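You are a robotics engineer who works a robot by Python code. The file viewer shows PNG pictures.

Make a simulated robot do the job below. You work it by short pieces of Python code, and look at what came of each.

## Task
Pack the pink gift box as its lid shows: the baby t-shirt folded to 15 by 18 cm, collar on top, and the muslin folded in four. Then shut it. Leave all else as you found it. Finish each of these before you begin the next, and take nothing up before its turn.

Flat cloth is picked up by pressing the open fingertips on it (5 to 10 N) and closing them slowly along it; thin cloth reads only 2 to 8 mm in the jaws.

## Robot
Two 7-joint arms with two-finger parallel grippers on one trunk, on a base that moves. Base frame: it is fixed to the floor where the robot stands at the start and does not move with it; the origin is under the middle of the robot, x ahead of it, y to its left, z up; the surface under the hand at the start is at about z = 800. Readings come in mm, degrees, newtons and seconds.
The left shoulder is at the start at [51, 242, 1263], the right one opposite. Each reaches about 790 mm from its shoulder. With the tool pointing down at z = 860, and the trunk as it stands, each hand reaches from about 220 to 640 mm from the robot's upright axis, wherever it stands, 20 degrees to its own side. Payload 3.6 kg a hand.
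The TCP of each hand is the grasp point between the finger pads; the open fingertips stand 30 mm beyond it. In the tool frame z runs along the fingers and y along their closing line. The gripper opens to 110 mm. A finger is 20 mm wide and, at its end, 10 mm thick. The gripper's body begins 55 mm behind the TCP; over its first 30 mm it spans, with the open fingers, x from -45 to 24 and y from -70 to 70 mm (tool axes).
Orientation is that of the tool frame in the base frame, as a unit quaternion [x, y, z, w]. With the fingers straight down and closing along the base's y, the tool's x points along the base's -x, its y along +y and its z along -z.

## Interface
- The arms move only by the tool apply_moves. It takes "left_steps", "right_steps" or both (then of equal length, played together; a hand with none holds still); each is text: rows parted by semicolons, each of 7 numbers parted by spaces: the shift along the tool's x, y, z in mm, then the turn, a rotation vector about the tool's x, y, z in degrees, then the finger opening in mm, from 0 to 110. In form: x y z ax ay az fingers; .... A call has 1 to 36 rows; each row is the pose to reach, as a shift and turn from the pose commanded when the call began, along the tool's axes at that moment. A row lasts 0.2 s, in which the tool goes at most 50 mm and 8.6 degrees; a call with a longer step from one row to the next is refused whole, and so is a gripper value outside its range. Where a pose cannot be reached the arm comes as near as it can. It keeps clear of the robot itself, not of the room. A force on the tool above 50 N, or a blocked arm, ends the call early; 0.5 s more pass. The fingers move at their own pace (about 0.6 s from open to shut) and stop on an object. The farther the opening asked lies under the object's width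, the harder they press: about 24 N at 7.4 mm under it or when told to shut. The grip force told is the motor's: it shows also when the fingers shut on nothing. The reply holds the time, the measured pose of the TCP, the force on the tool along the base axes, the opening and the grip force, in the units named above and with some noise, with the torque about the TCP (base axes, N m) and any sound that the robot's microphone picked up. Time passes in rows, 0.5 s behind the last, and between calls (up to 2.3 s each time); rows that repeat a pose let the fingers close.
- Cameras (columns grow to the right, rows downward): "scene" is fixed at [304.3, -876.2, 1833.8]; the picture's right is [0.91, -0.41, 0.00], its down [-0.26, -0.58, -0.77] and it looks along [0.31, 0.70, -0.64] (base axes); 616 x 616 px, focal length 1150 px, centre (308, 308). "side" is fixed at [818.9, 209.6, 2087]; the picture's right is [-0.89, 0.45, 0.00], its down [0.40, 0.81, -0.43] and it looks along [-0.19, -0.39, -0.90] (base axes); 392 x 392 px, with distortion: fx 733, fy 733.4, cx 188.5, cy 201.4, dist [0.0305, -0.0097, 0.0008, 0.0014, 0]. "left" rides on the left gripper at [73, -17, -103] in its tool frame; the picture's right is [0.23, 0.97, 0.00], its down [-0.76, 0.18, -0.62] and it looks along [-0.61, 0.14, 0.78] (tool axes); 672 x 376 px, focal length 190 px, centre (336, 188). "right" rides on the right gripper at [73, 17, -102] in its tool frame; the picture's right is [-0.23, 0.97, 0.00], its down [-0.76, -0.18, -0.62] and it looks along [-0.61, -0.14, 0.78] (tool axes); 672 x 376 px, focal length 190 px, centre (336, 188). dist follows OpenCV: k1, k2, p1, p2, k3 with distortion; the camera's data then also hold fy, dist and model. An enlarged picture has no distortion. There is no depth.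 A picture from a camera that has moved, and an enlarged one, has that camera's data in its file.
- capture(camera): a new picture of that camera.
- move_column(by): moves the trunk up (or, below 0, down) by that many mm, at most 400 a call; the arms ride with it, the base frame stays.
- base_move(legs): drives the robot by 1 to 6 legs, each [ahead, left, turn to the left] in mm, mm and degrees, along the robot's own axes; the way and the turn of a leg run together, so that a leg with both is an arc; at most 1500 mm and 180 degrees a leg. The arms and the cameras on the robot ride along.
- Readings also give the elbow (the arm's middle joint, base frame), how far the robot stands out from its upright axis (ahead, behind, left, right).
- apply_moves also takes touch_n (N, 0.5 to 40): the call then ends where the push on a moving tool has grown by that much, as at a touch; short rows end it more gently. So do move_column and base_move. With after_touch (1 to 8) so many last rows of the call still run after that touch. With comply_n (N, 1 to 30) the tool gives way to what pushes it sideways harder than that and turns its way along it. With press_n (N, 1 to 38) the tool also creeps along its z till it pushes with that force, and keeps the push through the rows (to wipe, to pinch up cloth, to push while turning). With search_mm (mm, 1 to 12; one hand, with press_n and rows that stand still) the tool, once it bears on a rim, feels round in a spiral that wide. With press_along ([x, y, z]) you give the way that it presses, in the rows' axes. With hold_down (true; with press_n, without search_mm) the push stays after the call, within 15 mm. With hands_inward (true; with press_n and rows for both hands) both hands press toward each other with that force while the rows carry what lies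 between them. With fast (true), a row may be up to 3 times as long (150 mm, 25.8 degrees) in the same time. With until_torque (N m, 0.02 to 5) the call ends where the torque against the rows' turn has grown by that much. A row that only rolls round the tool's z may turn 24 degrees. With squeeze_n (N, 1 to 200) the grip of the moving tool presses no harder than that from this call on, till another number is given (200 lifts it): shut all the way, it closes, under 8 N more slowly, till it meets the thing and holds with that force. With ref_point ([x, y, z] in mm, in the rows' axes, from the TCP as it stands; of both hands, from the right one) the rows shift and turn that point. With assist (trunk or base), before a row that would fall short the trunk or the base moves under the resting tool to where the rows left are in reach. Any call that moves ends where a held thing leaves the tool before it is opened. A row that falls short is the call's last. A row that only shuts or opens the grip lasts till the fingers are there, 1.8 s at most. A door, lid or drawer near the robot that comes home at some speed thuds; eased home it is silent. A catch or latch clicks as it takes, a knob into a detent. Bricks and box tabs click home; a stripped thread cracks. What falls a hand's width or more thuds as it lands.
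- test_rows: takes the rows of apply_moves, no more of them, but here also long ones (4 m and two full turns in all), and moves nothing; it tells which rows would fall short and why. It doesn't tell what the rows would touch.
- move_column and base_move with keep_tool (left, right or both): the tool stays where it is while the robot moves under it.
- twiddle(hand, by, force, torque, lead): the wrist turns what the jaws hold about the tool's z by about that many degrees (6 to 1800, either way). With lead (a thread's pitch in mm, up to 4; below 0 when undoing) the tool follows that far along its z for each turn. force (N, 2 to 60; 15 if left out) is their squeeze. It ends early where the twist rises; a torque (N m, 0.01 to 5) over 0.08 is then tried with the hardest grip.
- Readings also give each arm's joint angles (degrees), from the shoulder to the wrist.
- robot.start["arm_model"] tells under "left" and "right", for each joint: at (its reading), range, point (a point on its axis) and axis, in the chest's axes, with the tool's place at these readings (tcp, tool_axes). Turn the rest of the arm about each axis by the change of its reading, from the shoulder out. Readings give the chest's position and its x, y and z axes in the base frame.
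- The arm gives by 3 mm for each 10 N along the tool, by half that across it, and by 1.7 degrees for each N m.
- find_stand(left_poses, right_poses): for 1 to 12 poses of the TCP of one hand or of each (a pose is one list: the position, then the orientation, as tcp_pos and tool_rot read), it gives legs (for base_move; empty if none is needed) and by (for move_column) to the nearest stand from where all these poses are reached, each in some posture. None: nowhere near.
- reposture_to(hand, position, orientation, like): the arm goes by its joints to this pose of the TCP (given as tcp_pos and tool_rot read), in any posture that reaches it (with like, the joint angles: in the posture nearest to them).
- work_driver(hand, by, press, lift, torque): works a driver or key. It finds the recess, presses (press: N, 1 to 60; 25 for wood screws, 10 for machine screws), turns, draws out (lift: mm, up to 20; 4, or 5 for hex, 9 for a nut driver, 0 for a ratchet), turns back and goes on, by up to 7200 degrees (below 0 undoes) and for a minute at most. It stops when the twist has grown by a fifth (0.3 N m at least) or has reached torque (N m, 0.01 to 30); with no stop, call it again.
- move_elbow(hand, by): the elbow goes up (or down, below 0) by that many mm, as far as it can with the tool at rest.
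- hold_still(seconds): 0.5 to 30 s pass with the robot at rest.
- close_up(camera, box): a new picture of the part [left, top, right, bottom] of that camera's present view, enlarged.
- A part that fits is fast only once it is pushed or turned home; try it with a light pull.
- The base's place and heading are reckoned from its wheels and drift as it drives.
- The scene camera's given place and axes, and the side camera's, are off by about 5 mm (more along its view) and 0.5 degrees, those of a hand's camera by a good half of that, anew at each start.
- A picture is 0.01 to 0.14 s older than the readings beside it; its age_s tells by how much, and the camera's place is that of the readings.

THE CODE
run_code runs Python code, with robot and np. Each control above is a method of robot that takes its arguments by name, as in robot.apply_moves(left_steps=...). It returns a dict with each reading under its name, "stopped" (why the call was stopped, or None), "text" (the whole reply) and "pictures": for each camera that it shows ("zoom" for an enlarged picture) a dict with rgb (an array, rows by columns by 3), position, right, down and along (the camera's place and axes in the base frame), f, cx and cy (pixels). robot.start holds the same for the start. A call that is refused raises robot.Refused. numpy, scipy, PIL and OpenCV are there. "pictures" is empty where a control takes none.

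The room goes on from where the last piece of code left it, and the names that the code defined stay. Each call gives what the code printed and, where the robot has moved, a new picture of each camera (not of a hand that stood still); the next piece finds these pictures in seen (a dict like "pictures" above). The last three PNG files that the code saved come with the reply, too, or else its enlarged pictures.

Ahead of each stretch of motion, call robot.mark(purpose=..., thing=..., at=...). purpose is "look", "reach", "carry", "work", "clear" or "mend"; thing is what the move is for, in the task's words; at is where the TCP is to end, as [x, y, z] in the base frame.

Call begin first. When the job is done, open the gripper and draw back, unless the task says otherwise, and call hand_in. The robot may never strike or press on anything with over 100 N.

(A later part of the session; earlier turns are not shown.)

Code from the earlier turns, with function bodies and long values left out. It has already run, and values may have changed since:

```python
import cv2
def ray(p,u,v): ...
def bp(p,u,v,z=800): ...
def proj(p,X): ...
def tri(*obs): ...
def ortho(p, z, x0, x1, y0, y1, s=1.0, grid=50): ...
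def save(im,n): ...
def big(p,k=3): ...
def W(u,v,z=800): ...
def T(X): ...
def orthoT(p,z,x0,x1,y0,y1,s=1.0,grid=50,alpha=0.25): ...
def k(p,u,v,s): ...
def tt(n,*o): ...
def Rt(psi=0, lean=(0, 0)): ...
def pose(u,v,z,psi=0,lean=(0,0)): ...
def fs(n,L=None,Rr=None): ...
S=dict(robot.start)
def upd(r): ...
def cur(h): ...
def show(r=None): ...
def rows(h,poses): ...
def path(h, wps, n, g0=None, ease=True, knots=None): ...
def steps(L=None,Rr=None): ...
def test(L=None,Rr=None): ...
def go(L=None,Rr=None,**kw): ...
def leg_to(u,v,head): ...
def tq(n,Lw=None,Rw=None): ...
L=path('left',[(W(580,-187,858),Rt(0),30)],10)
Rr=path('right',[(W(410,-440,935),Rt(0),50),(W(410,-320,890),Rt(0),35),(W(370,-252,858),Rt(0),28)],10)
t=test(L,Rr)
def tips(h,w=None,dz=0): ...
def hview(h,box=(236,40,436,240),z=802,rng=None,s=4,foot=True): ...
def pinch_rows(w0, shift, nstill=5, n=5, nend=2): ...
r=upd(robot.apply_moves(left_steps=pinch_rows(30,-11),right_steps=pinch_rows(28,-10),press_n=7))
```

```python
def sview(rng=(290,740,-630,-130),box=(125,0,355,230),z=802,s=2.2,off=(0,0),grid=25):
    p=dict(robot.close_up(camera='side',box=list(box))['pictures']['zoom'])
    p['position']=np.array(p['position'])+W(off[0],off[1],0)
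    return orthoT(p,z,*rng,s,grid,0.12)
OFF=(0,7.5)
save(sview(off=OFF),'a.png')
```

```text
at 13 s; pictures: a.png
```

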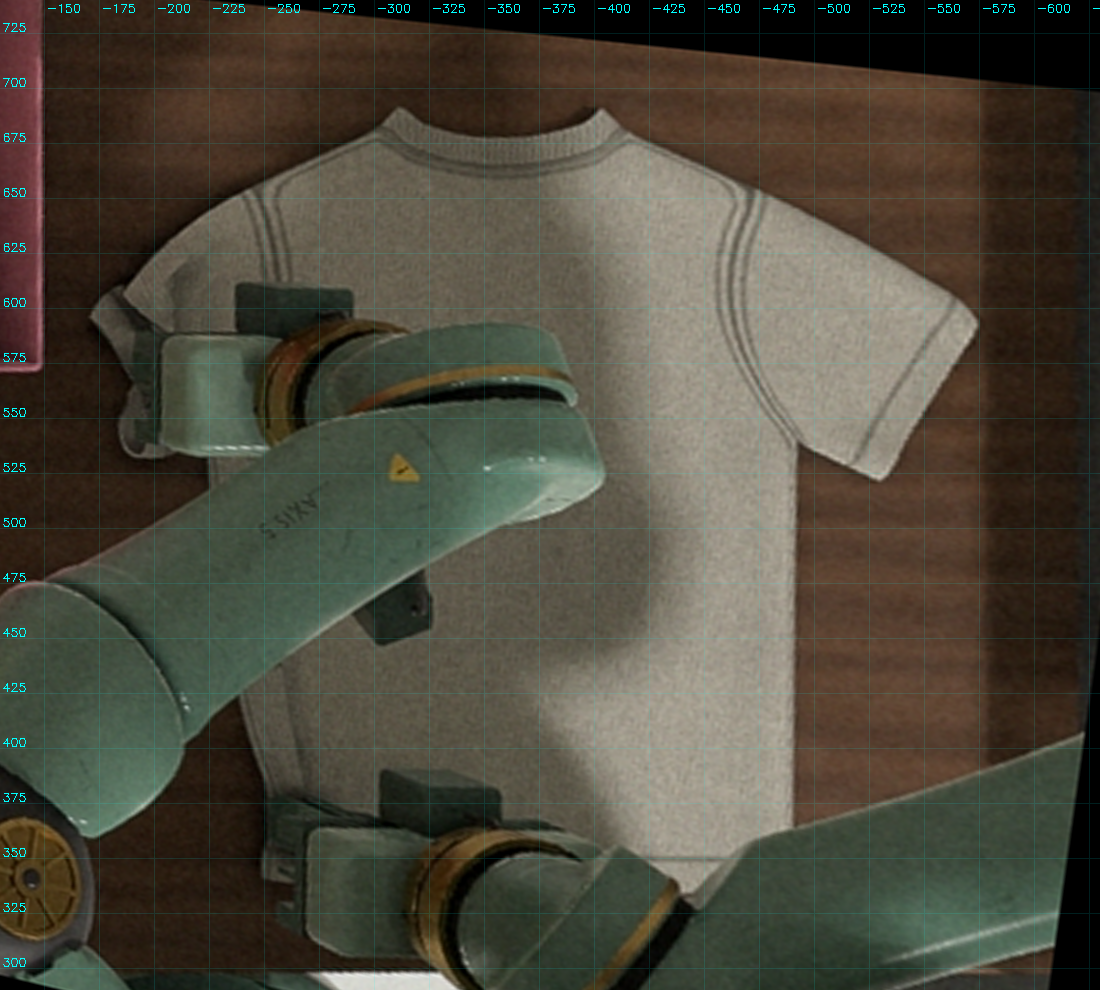

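```python
def TP(u,v,z,rot,g): return (W(u,v,z)-30*rot.as_matrix()[:,2],rot,g)
def arc(u0,u1,v0,v1,z0,z1,hgt,rotf,n,g=0):
    out=[]
    for i in range(1,n+1):
        t=i/n;t=0.6*t+0.4*(0.5-0.5*np.cos(np.pi*t));a=np.pi*t;s=0.5-0.5*np.cos(a);s=0.75*s+0.25*t
        out.append(TP(u0+(u1-u0)*s,v0+(v1-v0)*s,z0+(z1-z0)*t+hgt*np.sin(a),rotf(t),g))
    return out
L=arc(580,580,-198,-360,804,815,66,lambda t:Rt(0,(0,-25*t)),14)
Rr=arc(370,372,-261,-304,802,813,26,lambda t:Rt(0,(0,-38*t)),14)
t=test(L,Rr)
if 'every row' in t['text']:
    robot.mark(purpose='work',thing='baby t-shirt',at=[float(x) for x in L[-1][0]])
    r=go(L,Rr)
    save(hview('left',box=(186,20,486,240)),'a.png');save(hview('right',box=(186,20,486,240)),'b.png');save(sview(off=OFF),'c.png')
```

```text
TEST: right hand would fall short: row 8, 9, 10, 11, 12, 13 (row 8: the arm would meet the robot's body; short by 7.0 mm and 3.0 degrees; another posture of the arm reaches the last pose; with assist the robot looks for a place from which the rows are in reach)
at 13 s; pictures: scene, side
```

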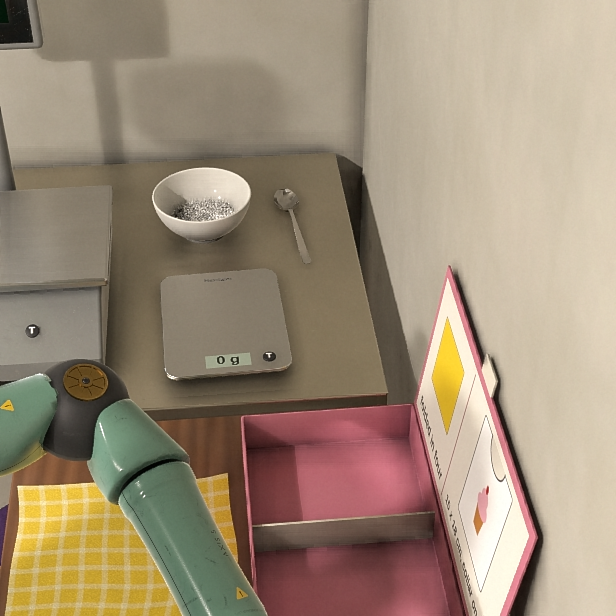

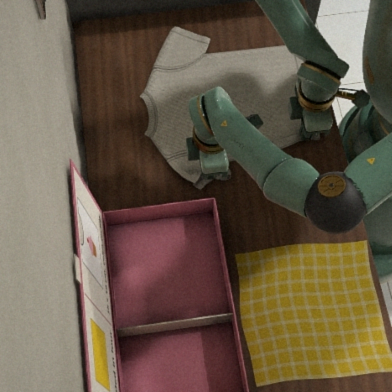

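```python
for fl in (5,7,9):
    Rr=arc(370,371,-261,-304,802,813,26,lambda t:Rt(0,(fl*min(1,2.2*t),-38*t)),14)
    t=test(L,Rr)
    if 'every row' in t['text']: break
if 'every row' in t['text']:
    print(fl)
    robot.mark(purpose='work',thing='baby t-shirt',at=[float(x) for x in L[-1][0]])
    r=go(L,Rr)
    save(hview('left',box=(186,20,486,240)),'a.png');save(hview('right',box=(186,20,486,240)),'b.png');save(sview(off=OFF),'c.png')
```

```text
TEST: every row is in reach
5
left T [ 579.  -373.1  840.3] tip [ 578.8 -360.5  813.1] z [-0.01  0.42 -0.91] psi -0.1 F [-0.1, 0.3, -0.2] w 3.9 g 6.8 q [96, -14, -115, 56, 128, -111, 106] el [ 454.4 -214.  1117.9]
right T [ 373.7 -323.4  833.7] tip [ 371.5 -305.1  810.1] z [-0.08  0.61 -0.79] psi 1.4 F [0.4, -1.7, 0.7] w 2.7 g 3.8 q [75, 29, -101, 126, 69, -55, 117] el [ 417.6 -725.  1023. ]
t 16.7 base [-39.9, -362.6, -18.4] out [560.0, 300.0, 310.0, 440.0] chest [ 141.4 -356.9 1155.5]
at 17 s; pictures: scene, right, left, side, a.png, b.png, c.png
```

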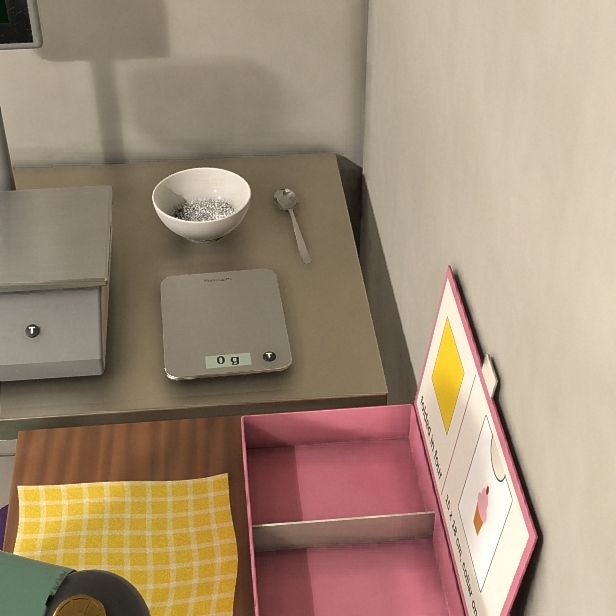

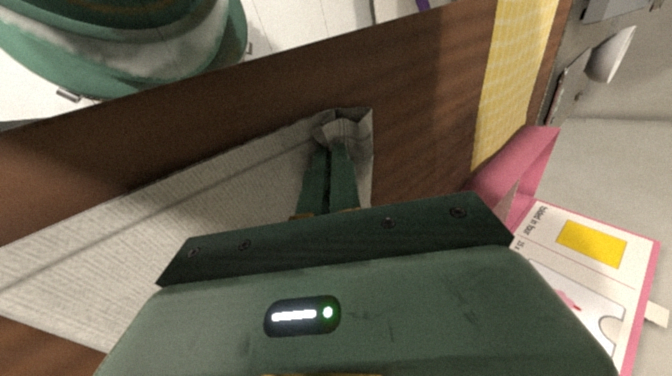

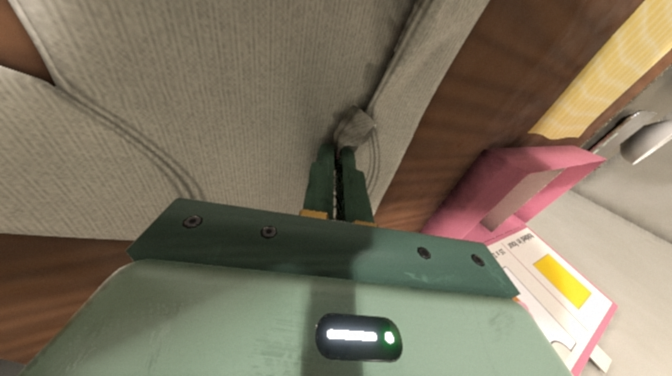

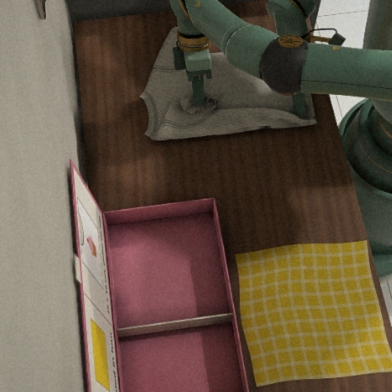

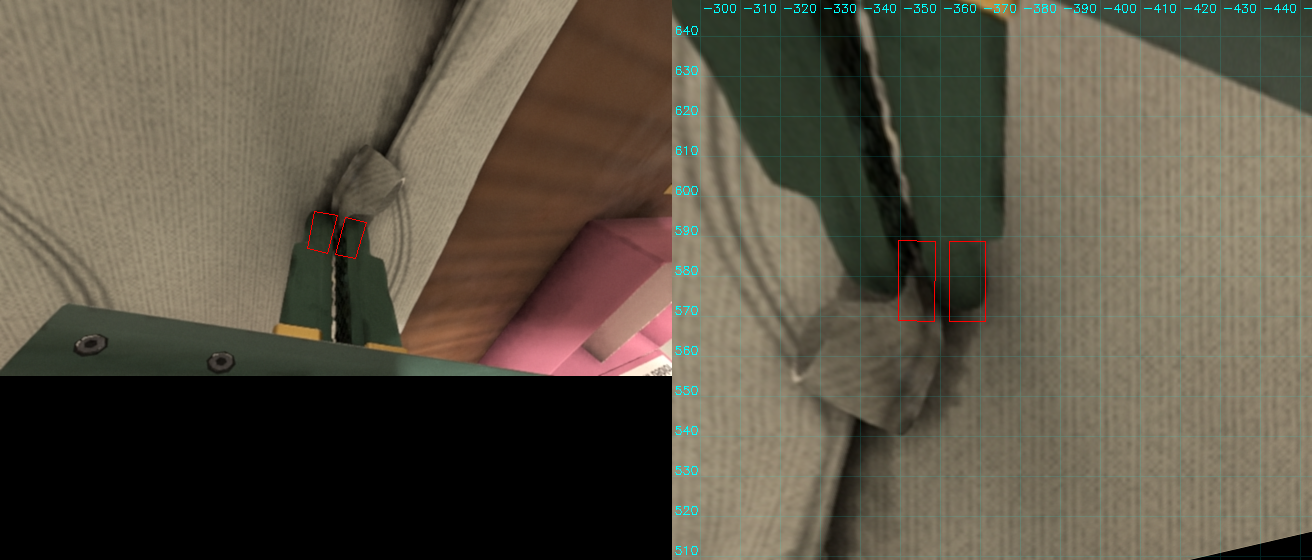

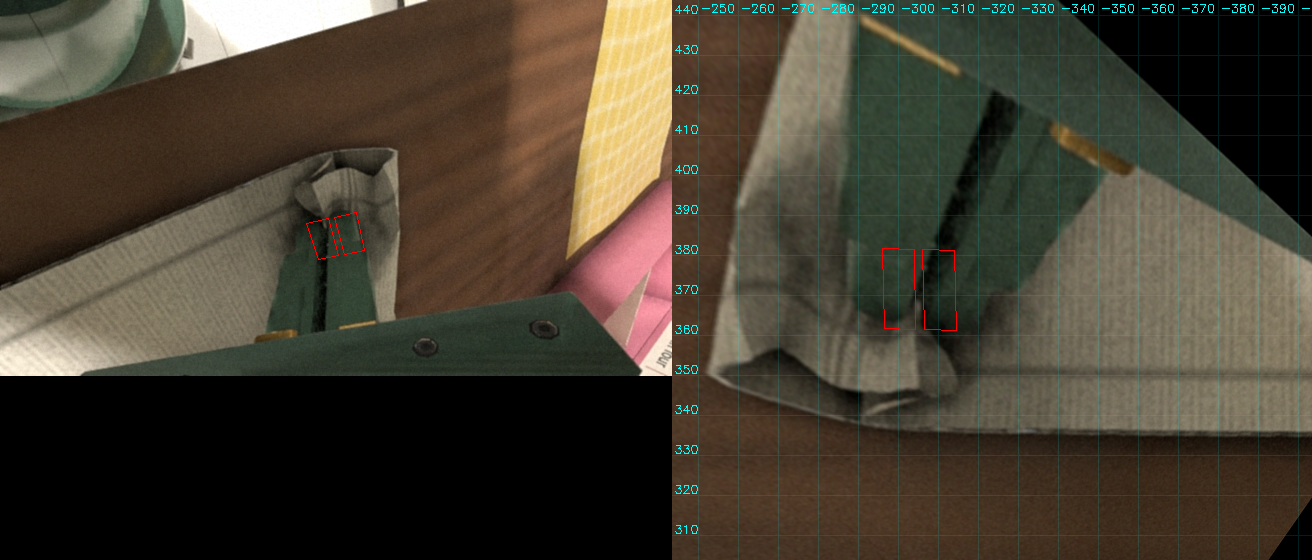

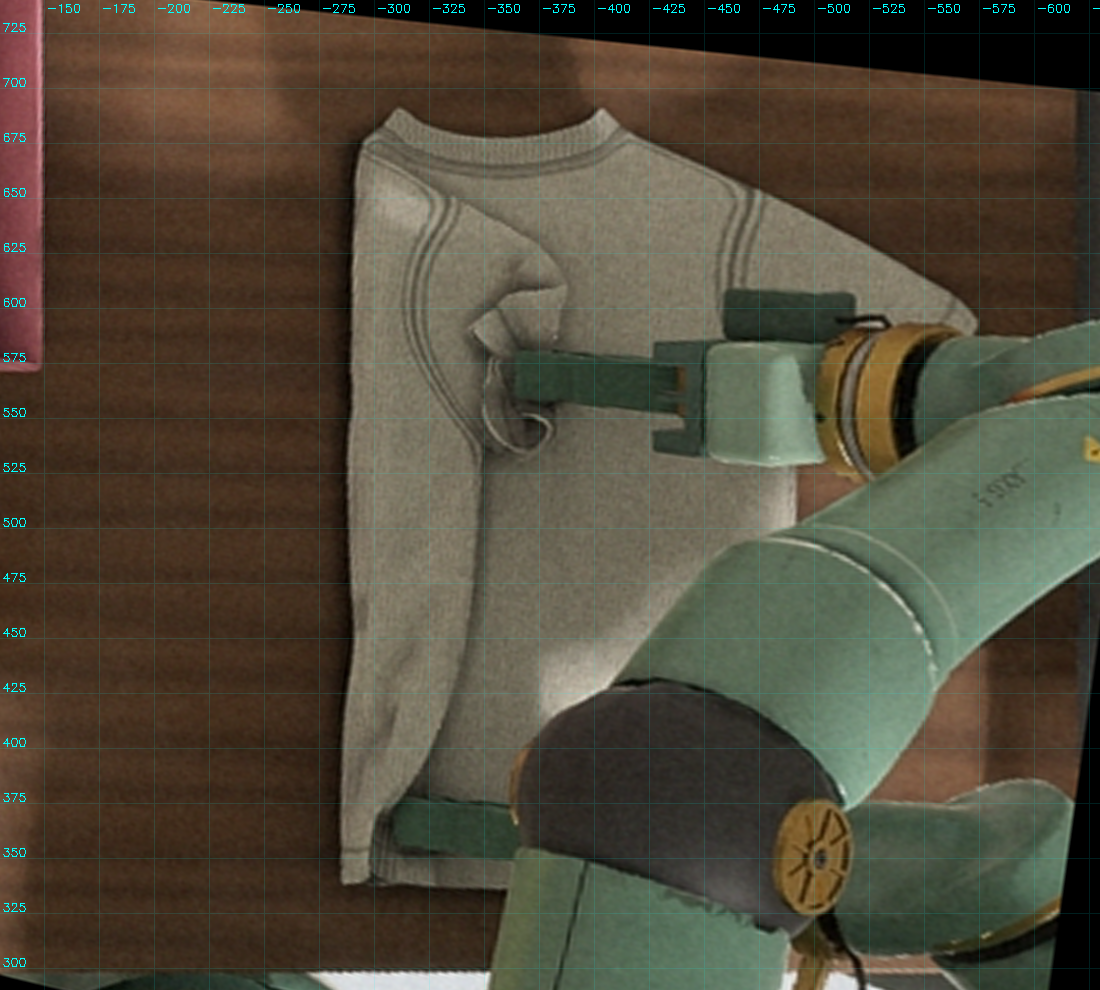

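```python
def keys(ks):
    # ks: list of (n,u,v,z,psi,leanu,leanv,g); the first gives the start. Linear between keys, of the fingertip.
    out=[];prev=np.array(ks[0][1:],float)
    for kk in ks[1:]:
        c=np.array(kk[1:],float)
        for i in range(1,kk[0]+1):
            x=prev+(c-prev)*i/kk[0]
            out.append(TP(x[0],x[1],x[2],Rt(x[3],(x[4],x[5])),float(x[6])))
        prev=c
    return out
L=keys([(0,579,-360.5,814,0,0,-25,0),(1,579,-357,816,0,0,-25,16),(2,579,-357,816,0,0,-24,16),(5,577,-418,816,0,0,-8,16),(3,577,-425,870,0,0,0,30)])
Rr=keys([(0,371,-305,811,0,5,-38,0),(1,371,-302,813,0,5,-37,15),(2,371,-303,813,0,6,-34,15),(5,371,-350,813,0,9,-15,15),(3,378,-375,855,0,9,-10,28)])
t=test(L,Rr)
if 'every row' in t['text']:
    robot.mark(purpose='clear',thing='baby t-shirt',at=[float(x) for x in L[-1][0]])
    r=go(L,Rr)
    save(sview(off=OFF),'c.png')
```

```text
TEST: every row is in reach
left T [ 577.1 -425.4  900.1] tip [ 577.1 -425.3  870.1] z [-0.  0. -1.] psi -0.0 F [0.0, -0.2, -0.2] w 30.0 g 0.1 q [100, -4, -102, 70, 122, -95, 102] el [ 468.7 -161.6 1143.9]
right T [ 382.8 -380.4  885.1] tip [ 377.9 -375.1  856. ] z [-0.16  0.18 -0.97] psi 0.8 F [-0.4, -0.6, 0.1] w 27.9 g 0.2 q [99, 23, -106, 126, 108, -77, 125] el [ 460.4 -691.7 1137.1]
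t 20.0 base [-39.9, -362.6, -18.4] out [550.0, 300.0, 300.0, 400.0] chest [ 141.4 -357.1 1155.5]
at 20 s; pictures: scene, right, left, side, c.png
```

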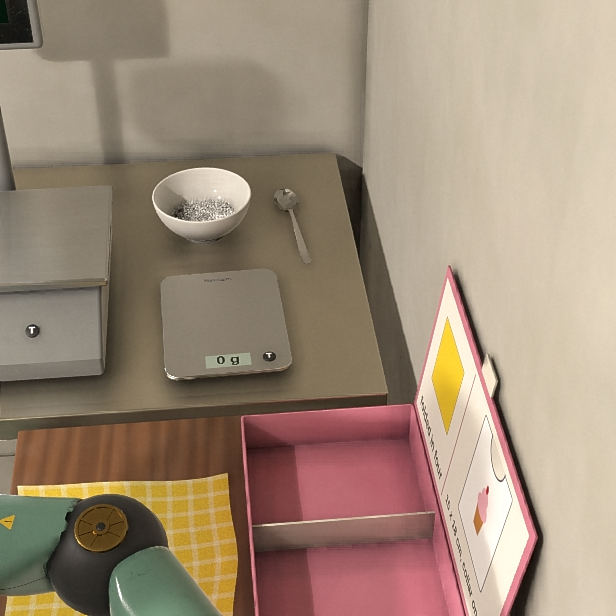

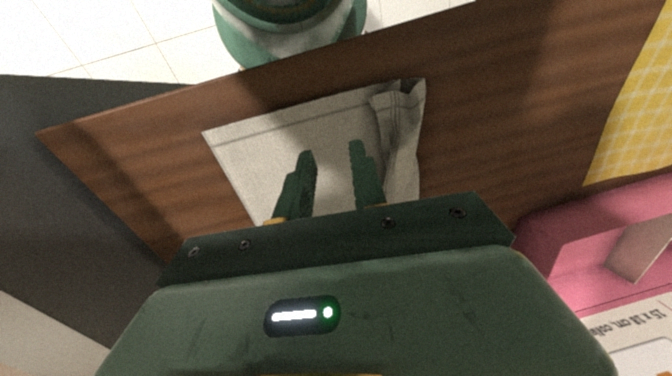

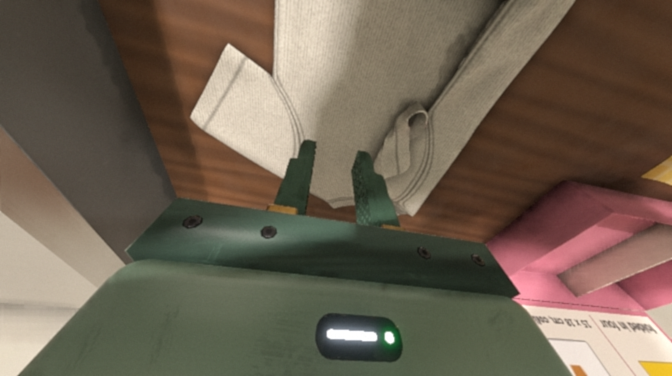

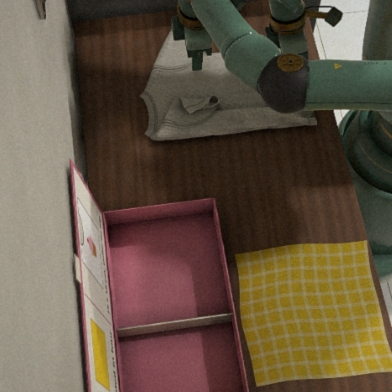

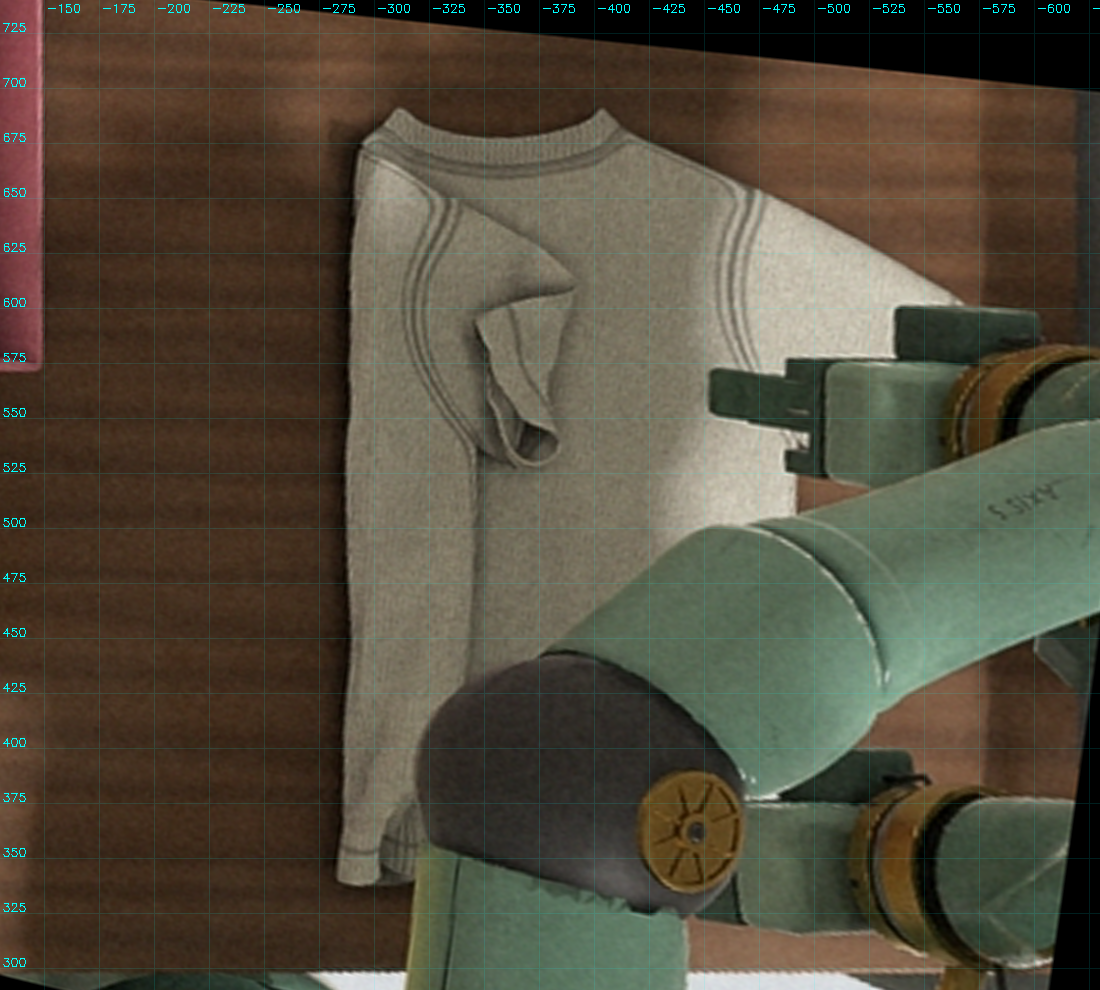

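```python
zr=robot.close_up(camera='right',box=[330,50,470,170])['pictures']['zoom']
zl=robot.close_up(camera='left',box=[340,70,500,220])['pictures']['zoom']
zs=robot.close_up(camera='side',box=[160,70,240,150])['pictures']['zoom']
save(big(zr,2),'a.png');save(big(zl,2),'b.png');save(big(zs,2),'c.png')
```

```text
at 20 s; pictures: a.png, b.png, c.png
```

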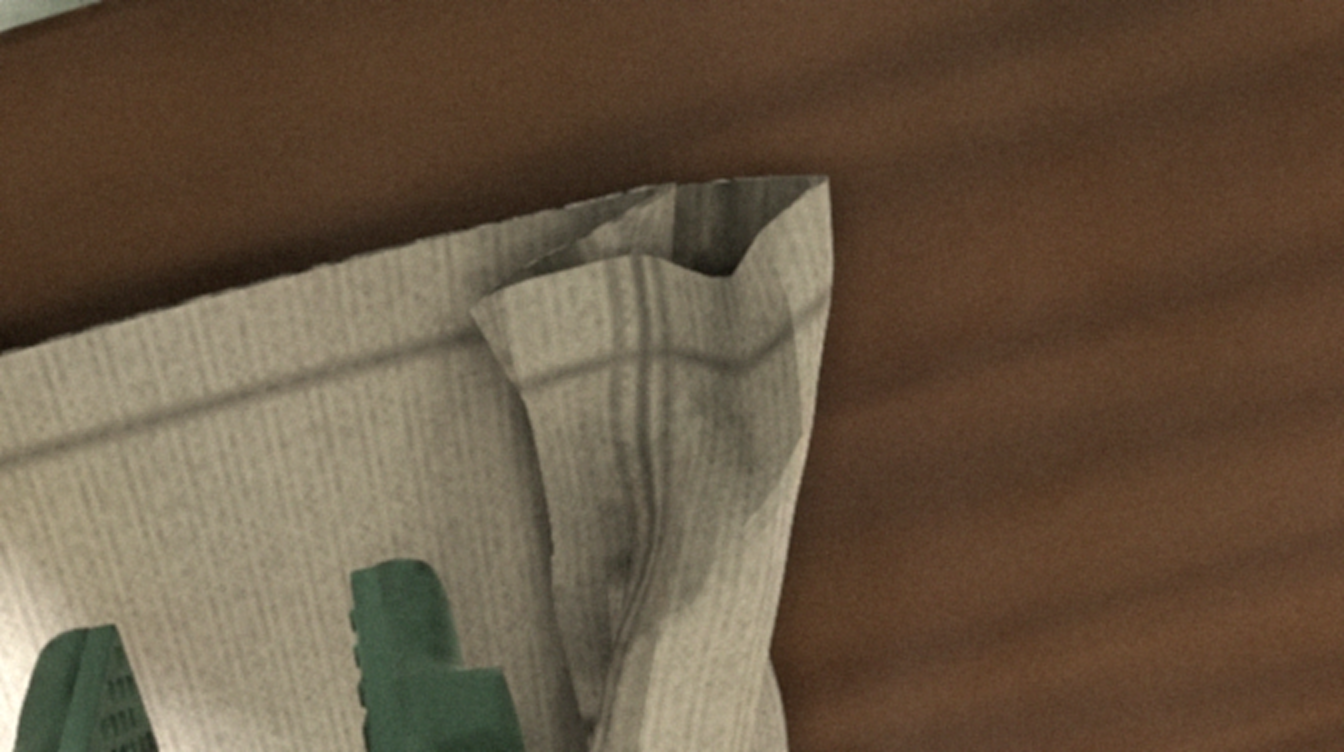

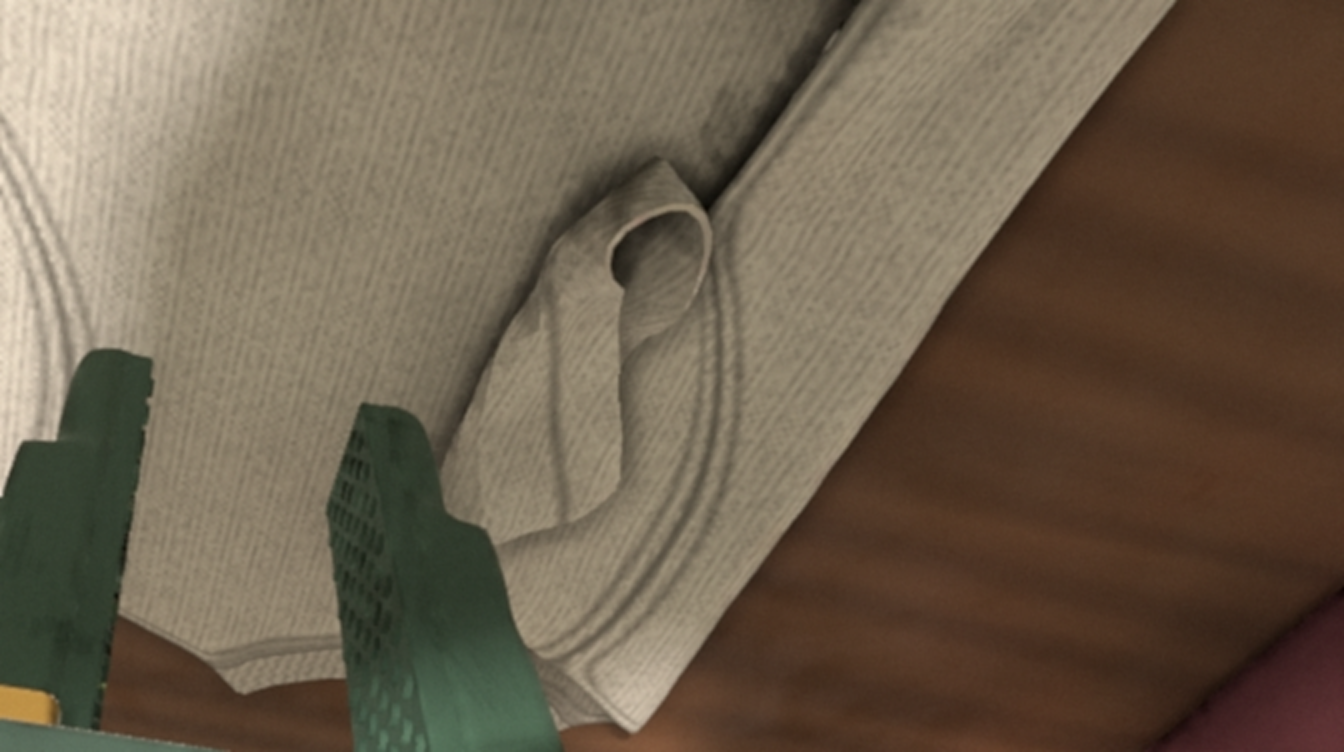

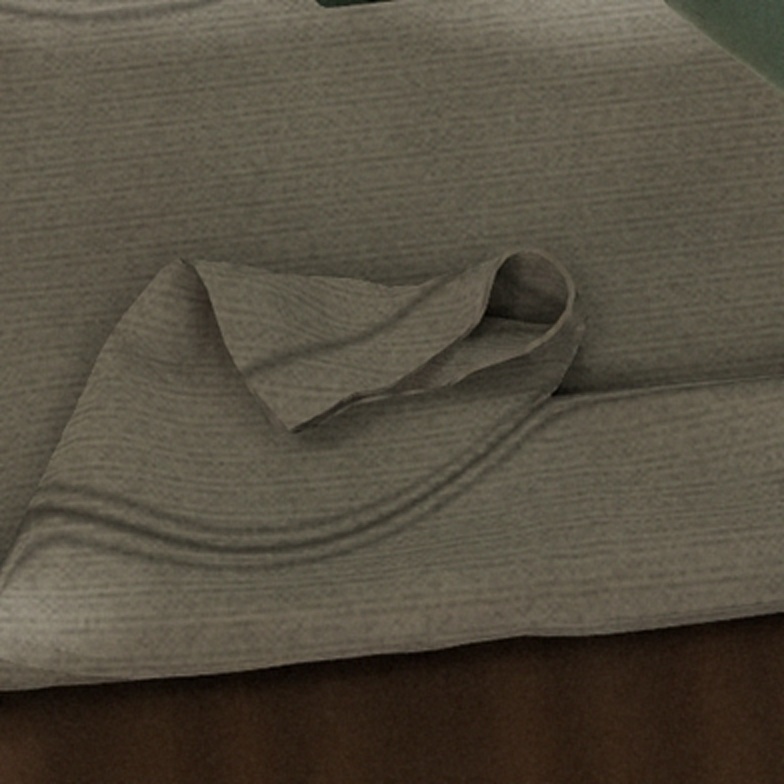

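```python
L=path('left',[TP(560,-260,890,Rt(0),22),TP(460,-200,885,Rt(0,(4,0)),14),TP(358,-290,845,Rt(0,(12,0)),8)],13)
Rr=path('right',[TP(440,-490,880,Rt(0,(3,0)),22),TP(550,-460,880,Rt(0),14),TP(572,-328,845,Rt(0),8)],13)
t=test(L,Rr)
if 'every row' in t['text']:
    robot.mark(purpose='mend',thing='baby t-shirt',at=[float(x) for x in Rr[-1][0]])
    r=go(L,Rr)
    save(hview('left',box=(186,20,486,240),z=808),'a.png');save(hview('right',box=(186,20,486,240),z=808),'b.png')
```

```text
TEST: every row is in reach
left T [ 364.4 -289.5  873.7] tip [ 358.2 -289.6  844.3] z [-0.21 -0.   -0.98] psi 0.1 F [-0.1, 0.0, -0.2] w 7.5 g 0.1 q [100, 23, -109, 129, 114, -85, 128] el [ 456.9  -16.8 1141. ]
right T [ 571.4 -328.1  875.4] tip [ 571.5 -328.3  845.4] z [ 0. -0. -1.] psi 0.2 F [0.2, -0.2, 0.2] w 7.8 g 0.0 q [100, 4, -106, 80, 118, -89, 102] el [ 474.7 -589.8 1140.9]
t 24.0 base [-39.9, -362.6, -18.4] out [550.0, 300.0, 400.0, 300.0] chest [ 141.6 -356.9 1155. ]
at 24 s; pictures: scene, right, left, side, a.png, b.png
```

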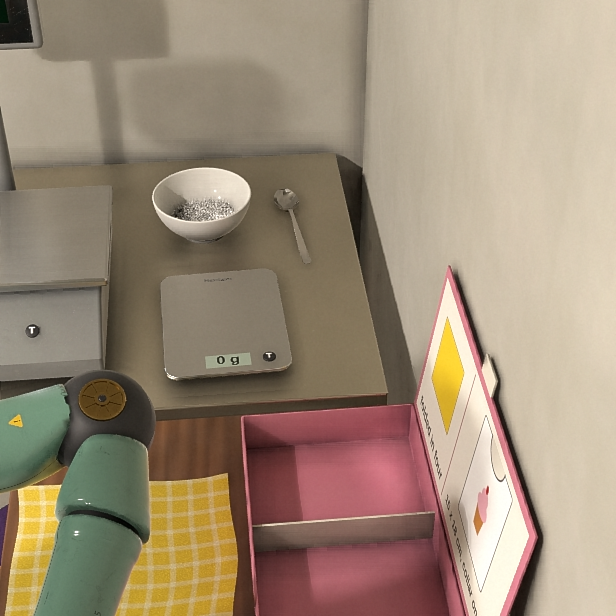

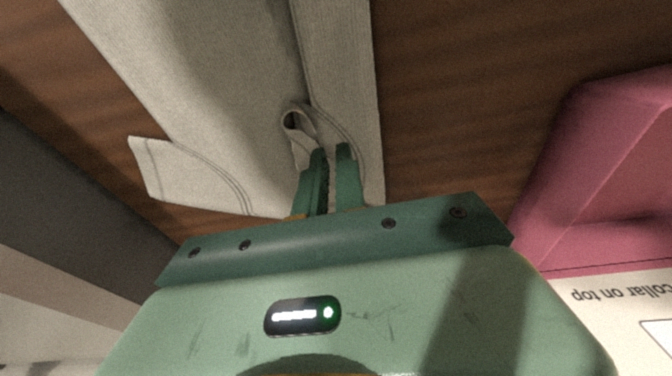

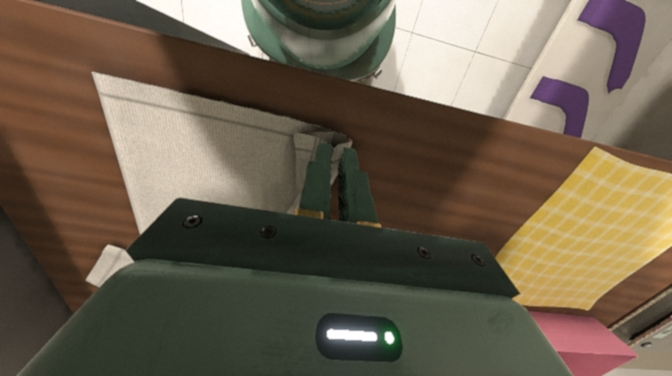

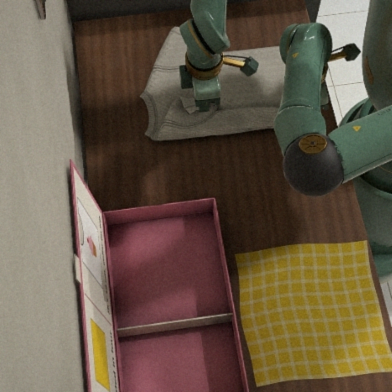

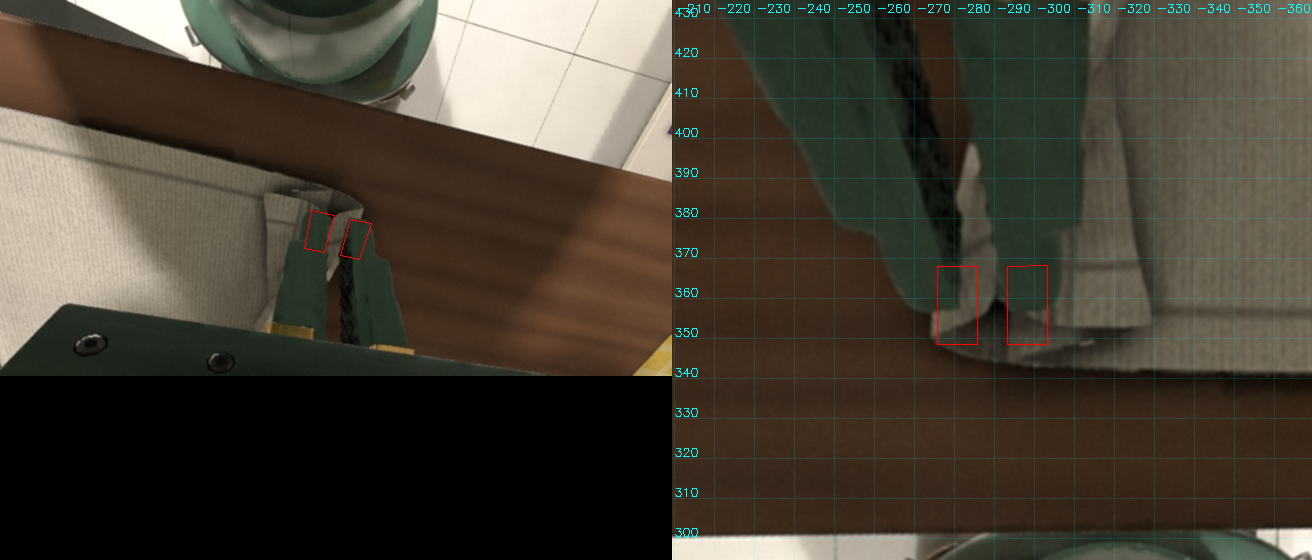

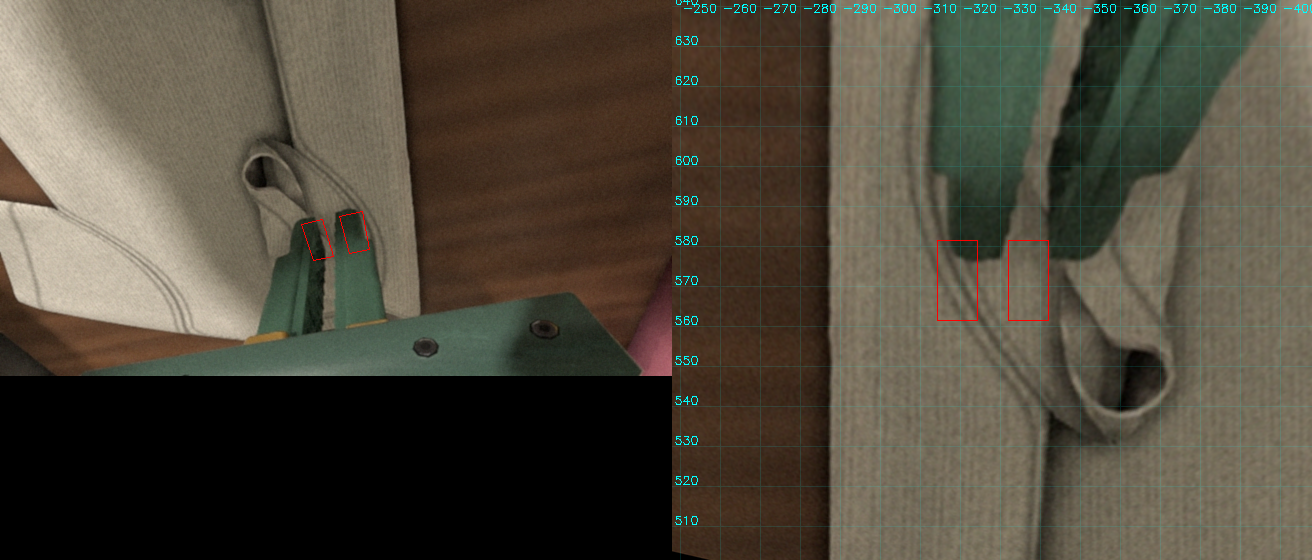

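```python
Rr=keys([(0,571.5,-328,845,0,0,0,8),(2,576,-323,818,0,0,0,8),(1,577,-323,807,0,0,0,8),(8,577,-435,807,0,0,0,8),(2,577,-470,835,0,0,0,18),(3,576,-536,832,0,0,0,28)])
L=keys([(0,358,-290,844,0,12,0,8),(2,361,-297,820,0,12,0,8),(1,361,-298,809,0,12,0,8),(8,361,-362,809,0,12,0,8),(2,364,-405,835,0,10,0,18),(3,366,-468,832,0,0,0,26)])
t=test(L,Rr)
if 'every row' in t['text']:
    robot.mark(purpose='mend',thing='baby t-shirt',at=[float(x) for x in Rr[-1][0]])
    r=go(L,Rr)
    save(hview('left'),'a.png');save(hview('right'),'b.png');save(sview(off=OFF),'c.png')
```

```text
TEST: every row is in reach
left T [ 365.6 -468.4  861.9] tip [ 365.7 -468.4  831.9] z [ 0. -0. -1.] psi 0.1 F [0.1, 0.0, -0.1] w 25.8 g 0.1 q [99, -12, -107, 103, 110, -88, 142] el [ 458.4 -207.1 1136. ]
right T [ 576.  -536.   862.3] tip [ 576.  -536.   832.3] z [ 0.  0. -1.] psi -0.3 F [0.1, -0.3, 0.4] w 27.9 g 0.0 q [100, 38, -107, 100, 111, -86, 89] el [ 424.7 -768.1 1140.1]
t 27.8 base [-39.8, -362.6, -18.4] out [550.0, 300.0, 310.0, 490.0] chest [ 141.7 -356.7 1155. ]
at 28 s; pictures: scene, right, left, side, a.png, b.png, c.png
```

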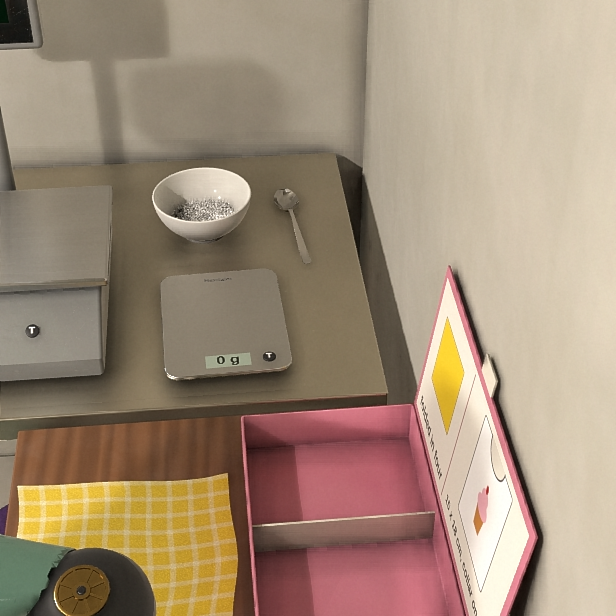

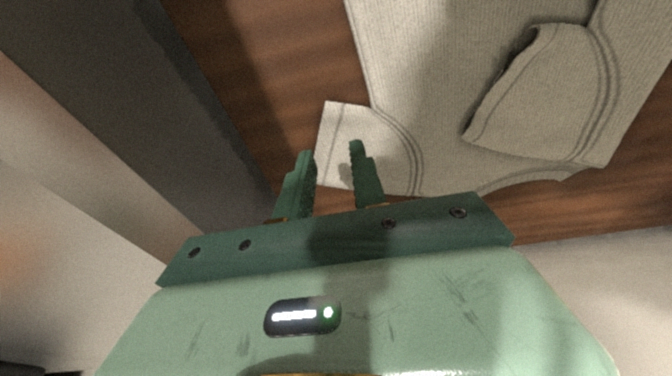

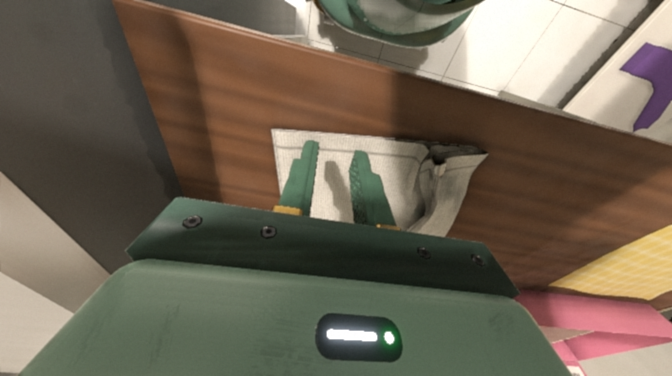

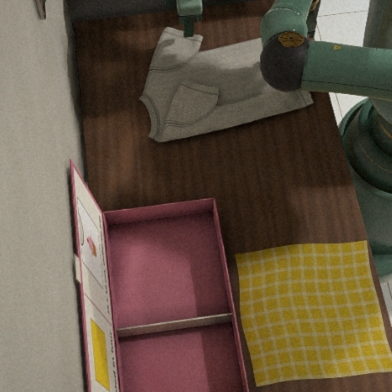

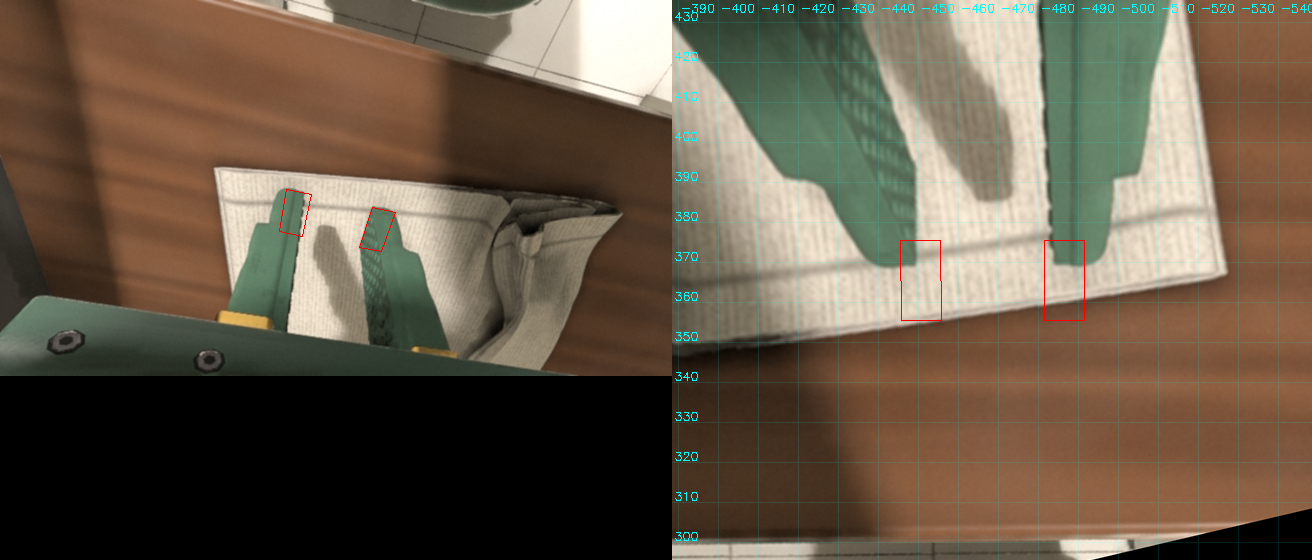

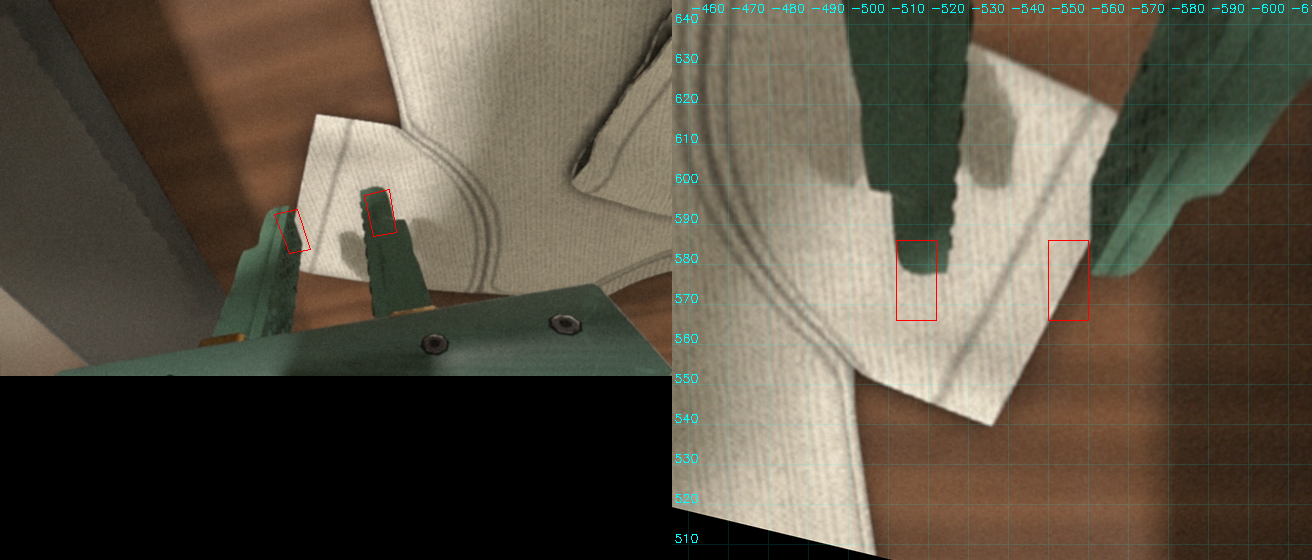

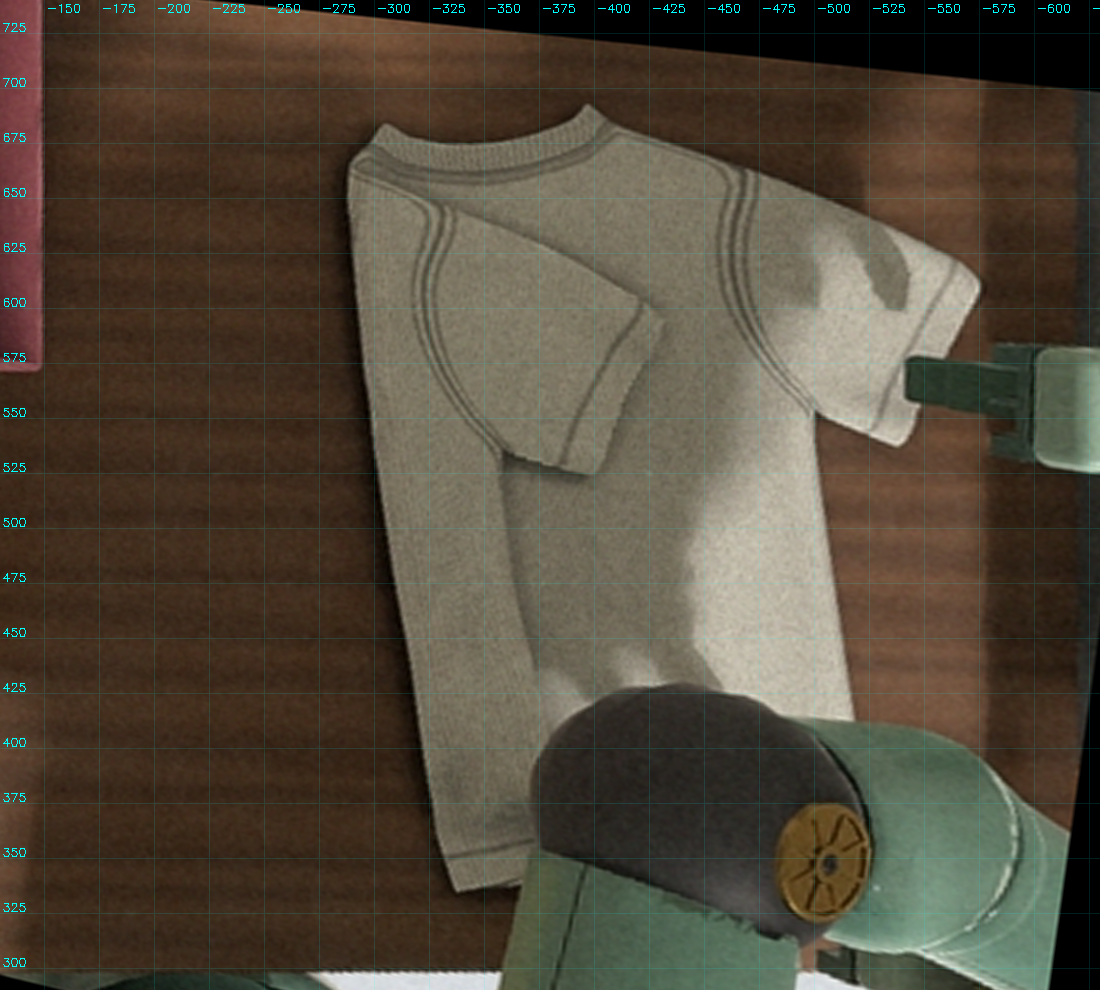

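```python
zl=robot.close_up(camera='left',box=[370,110,510,240])['pictures']['zoom']
save(big(zl,2),'a.png')
zl2=robot.close_up(camera='left',box=[250,90,520,245])['pictures']['zoom']
save(orthoT(zl2,804,290,480,-540,-290,4,10,0.12),'b.png')
zr2=robot.close_up(camera='right',box=[300,0,672,210])['pictures']['zoom']
save(orthoT(zr2,804,440,720,-600,-250,3,10,0.12),'c.png')
```

```text
at 28 s; pictures: a.png, b.png, c.png
```

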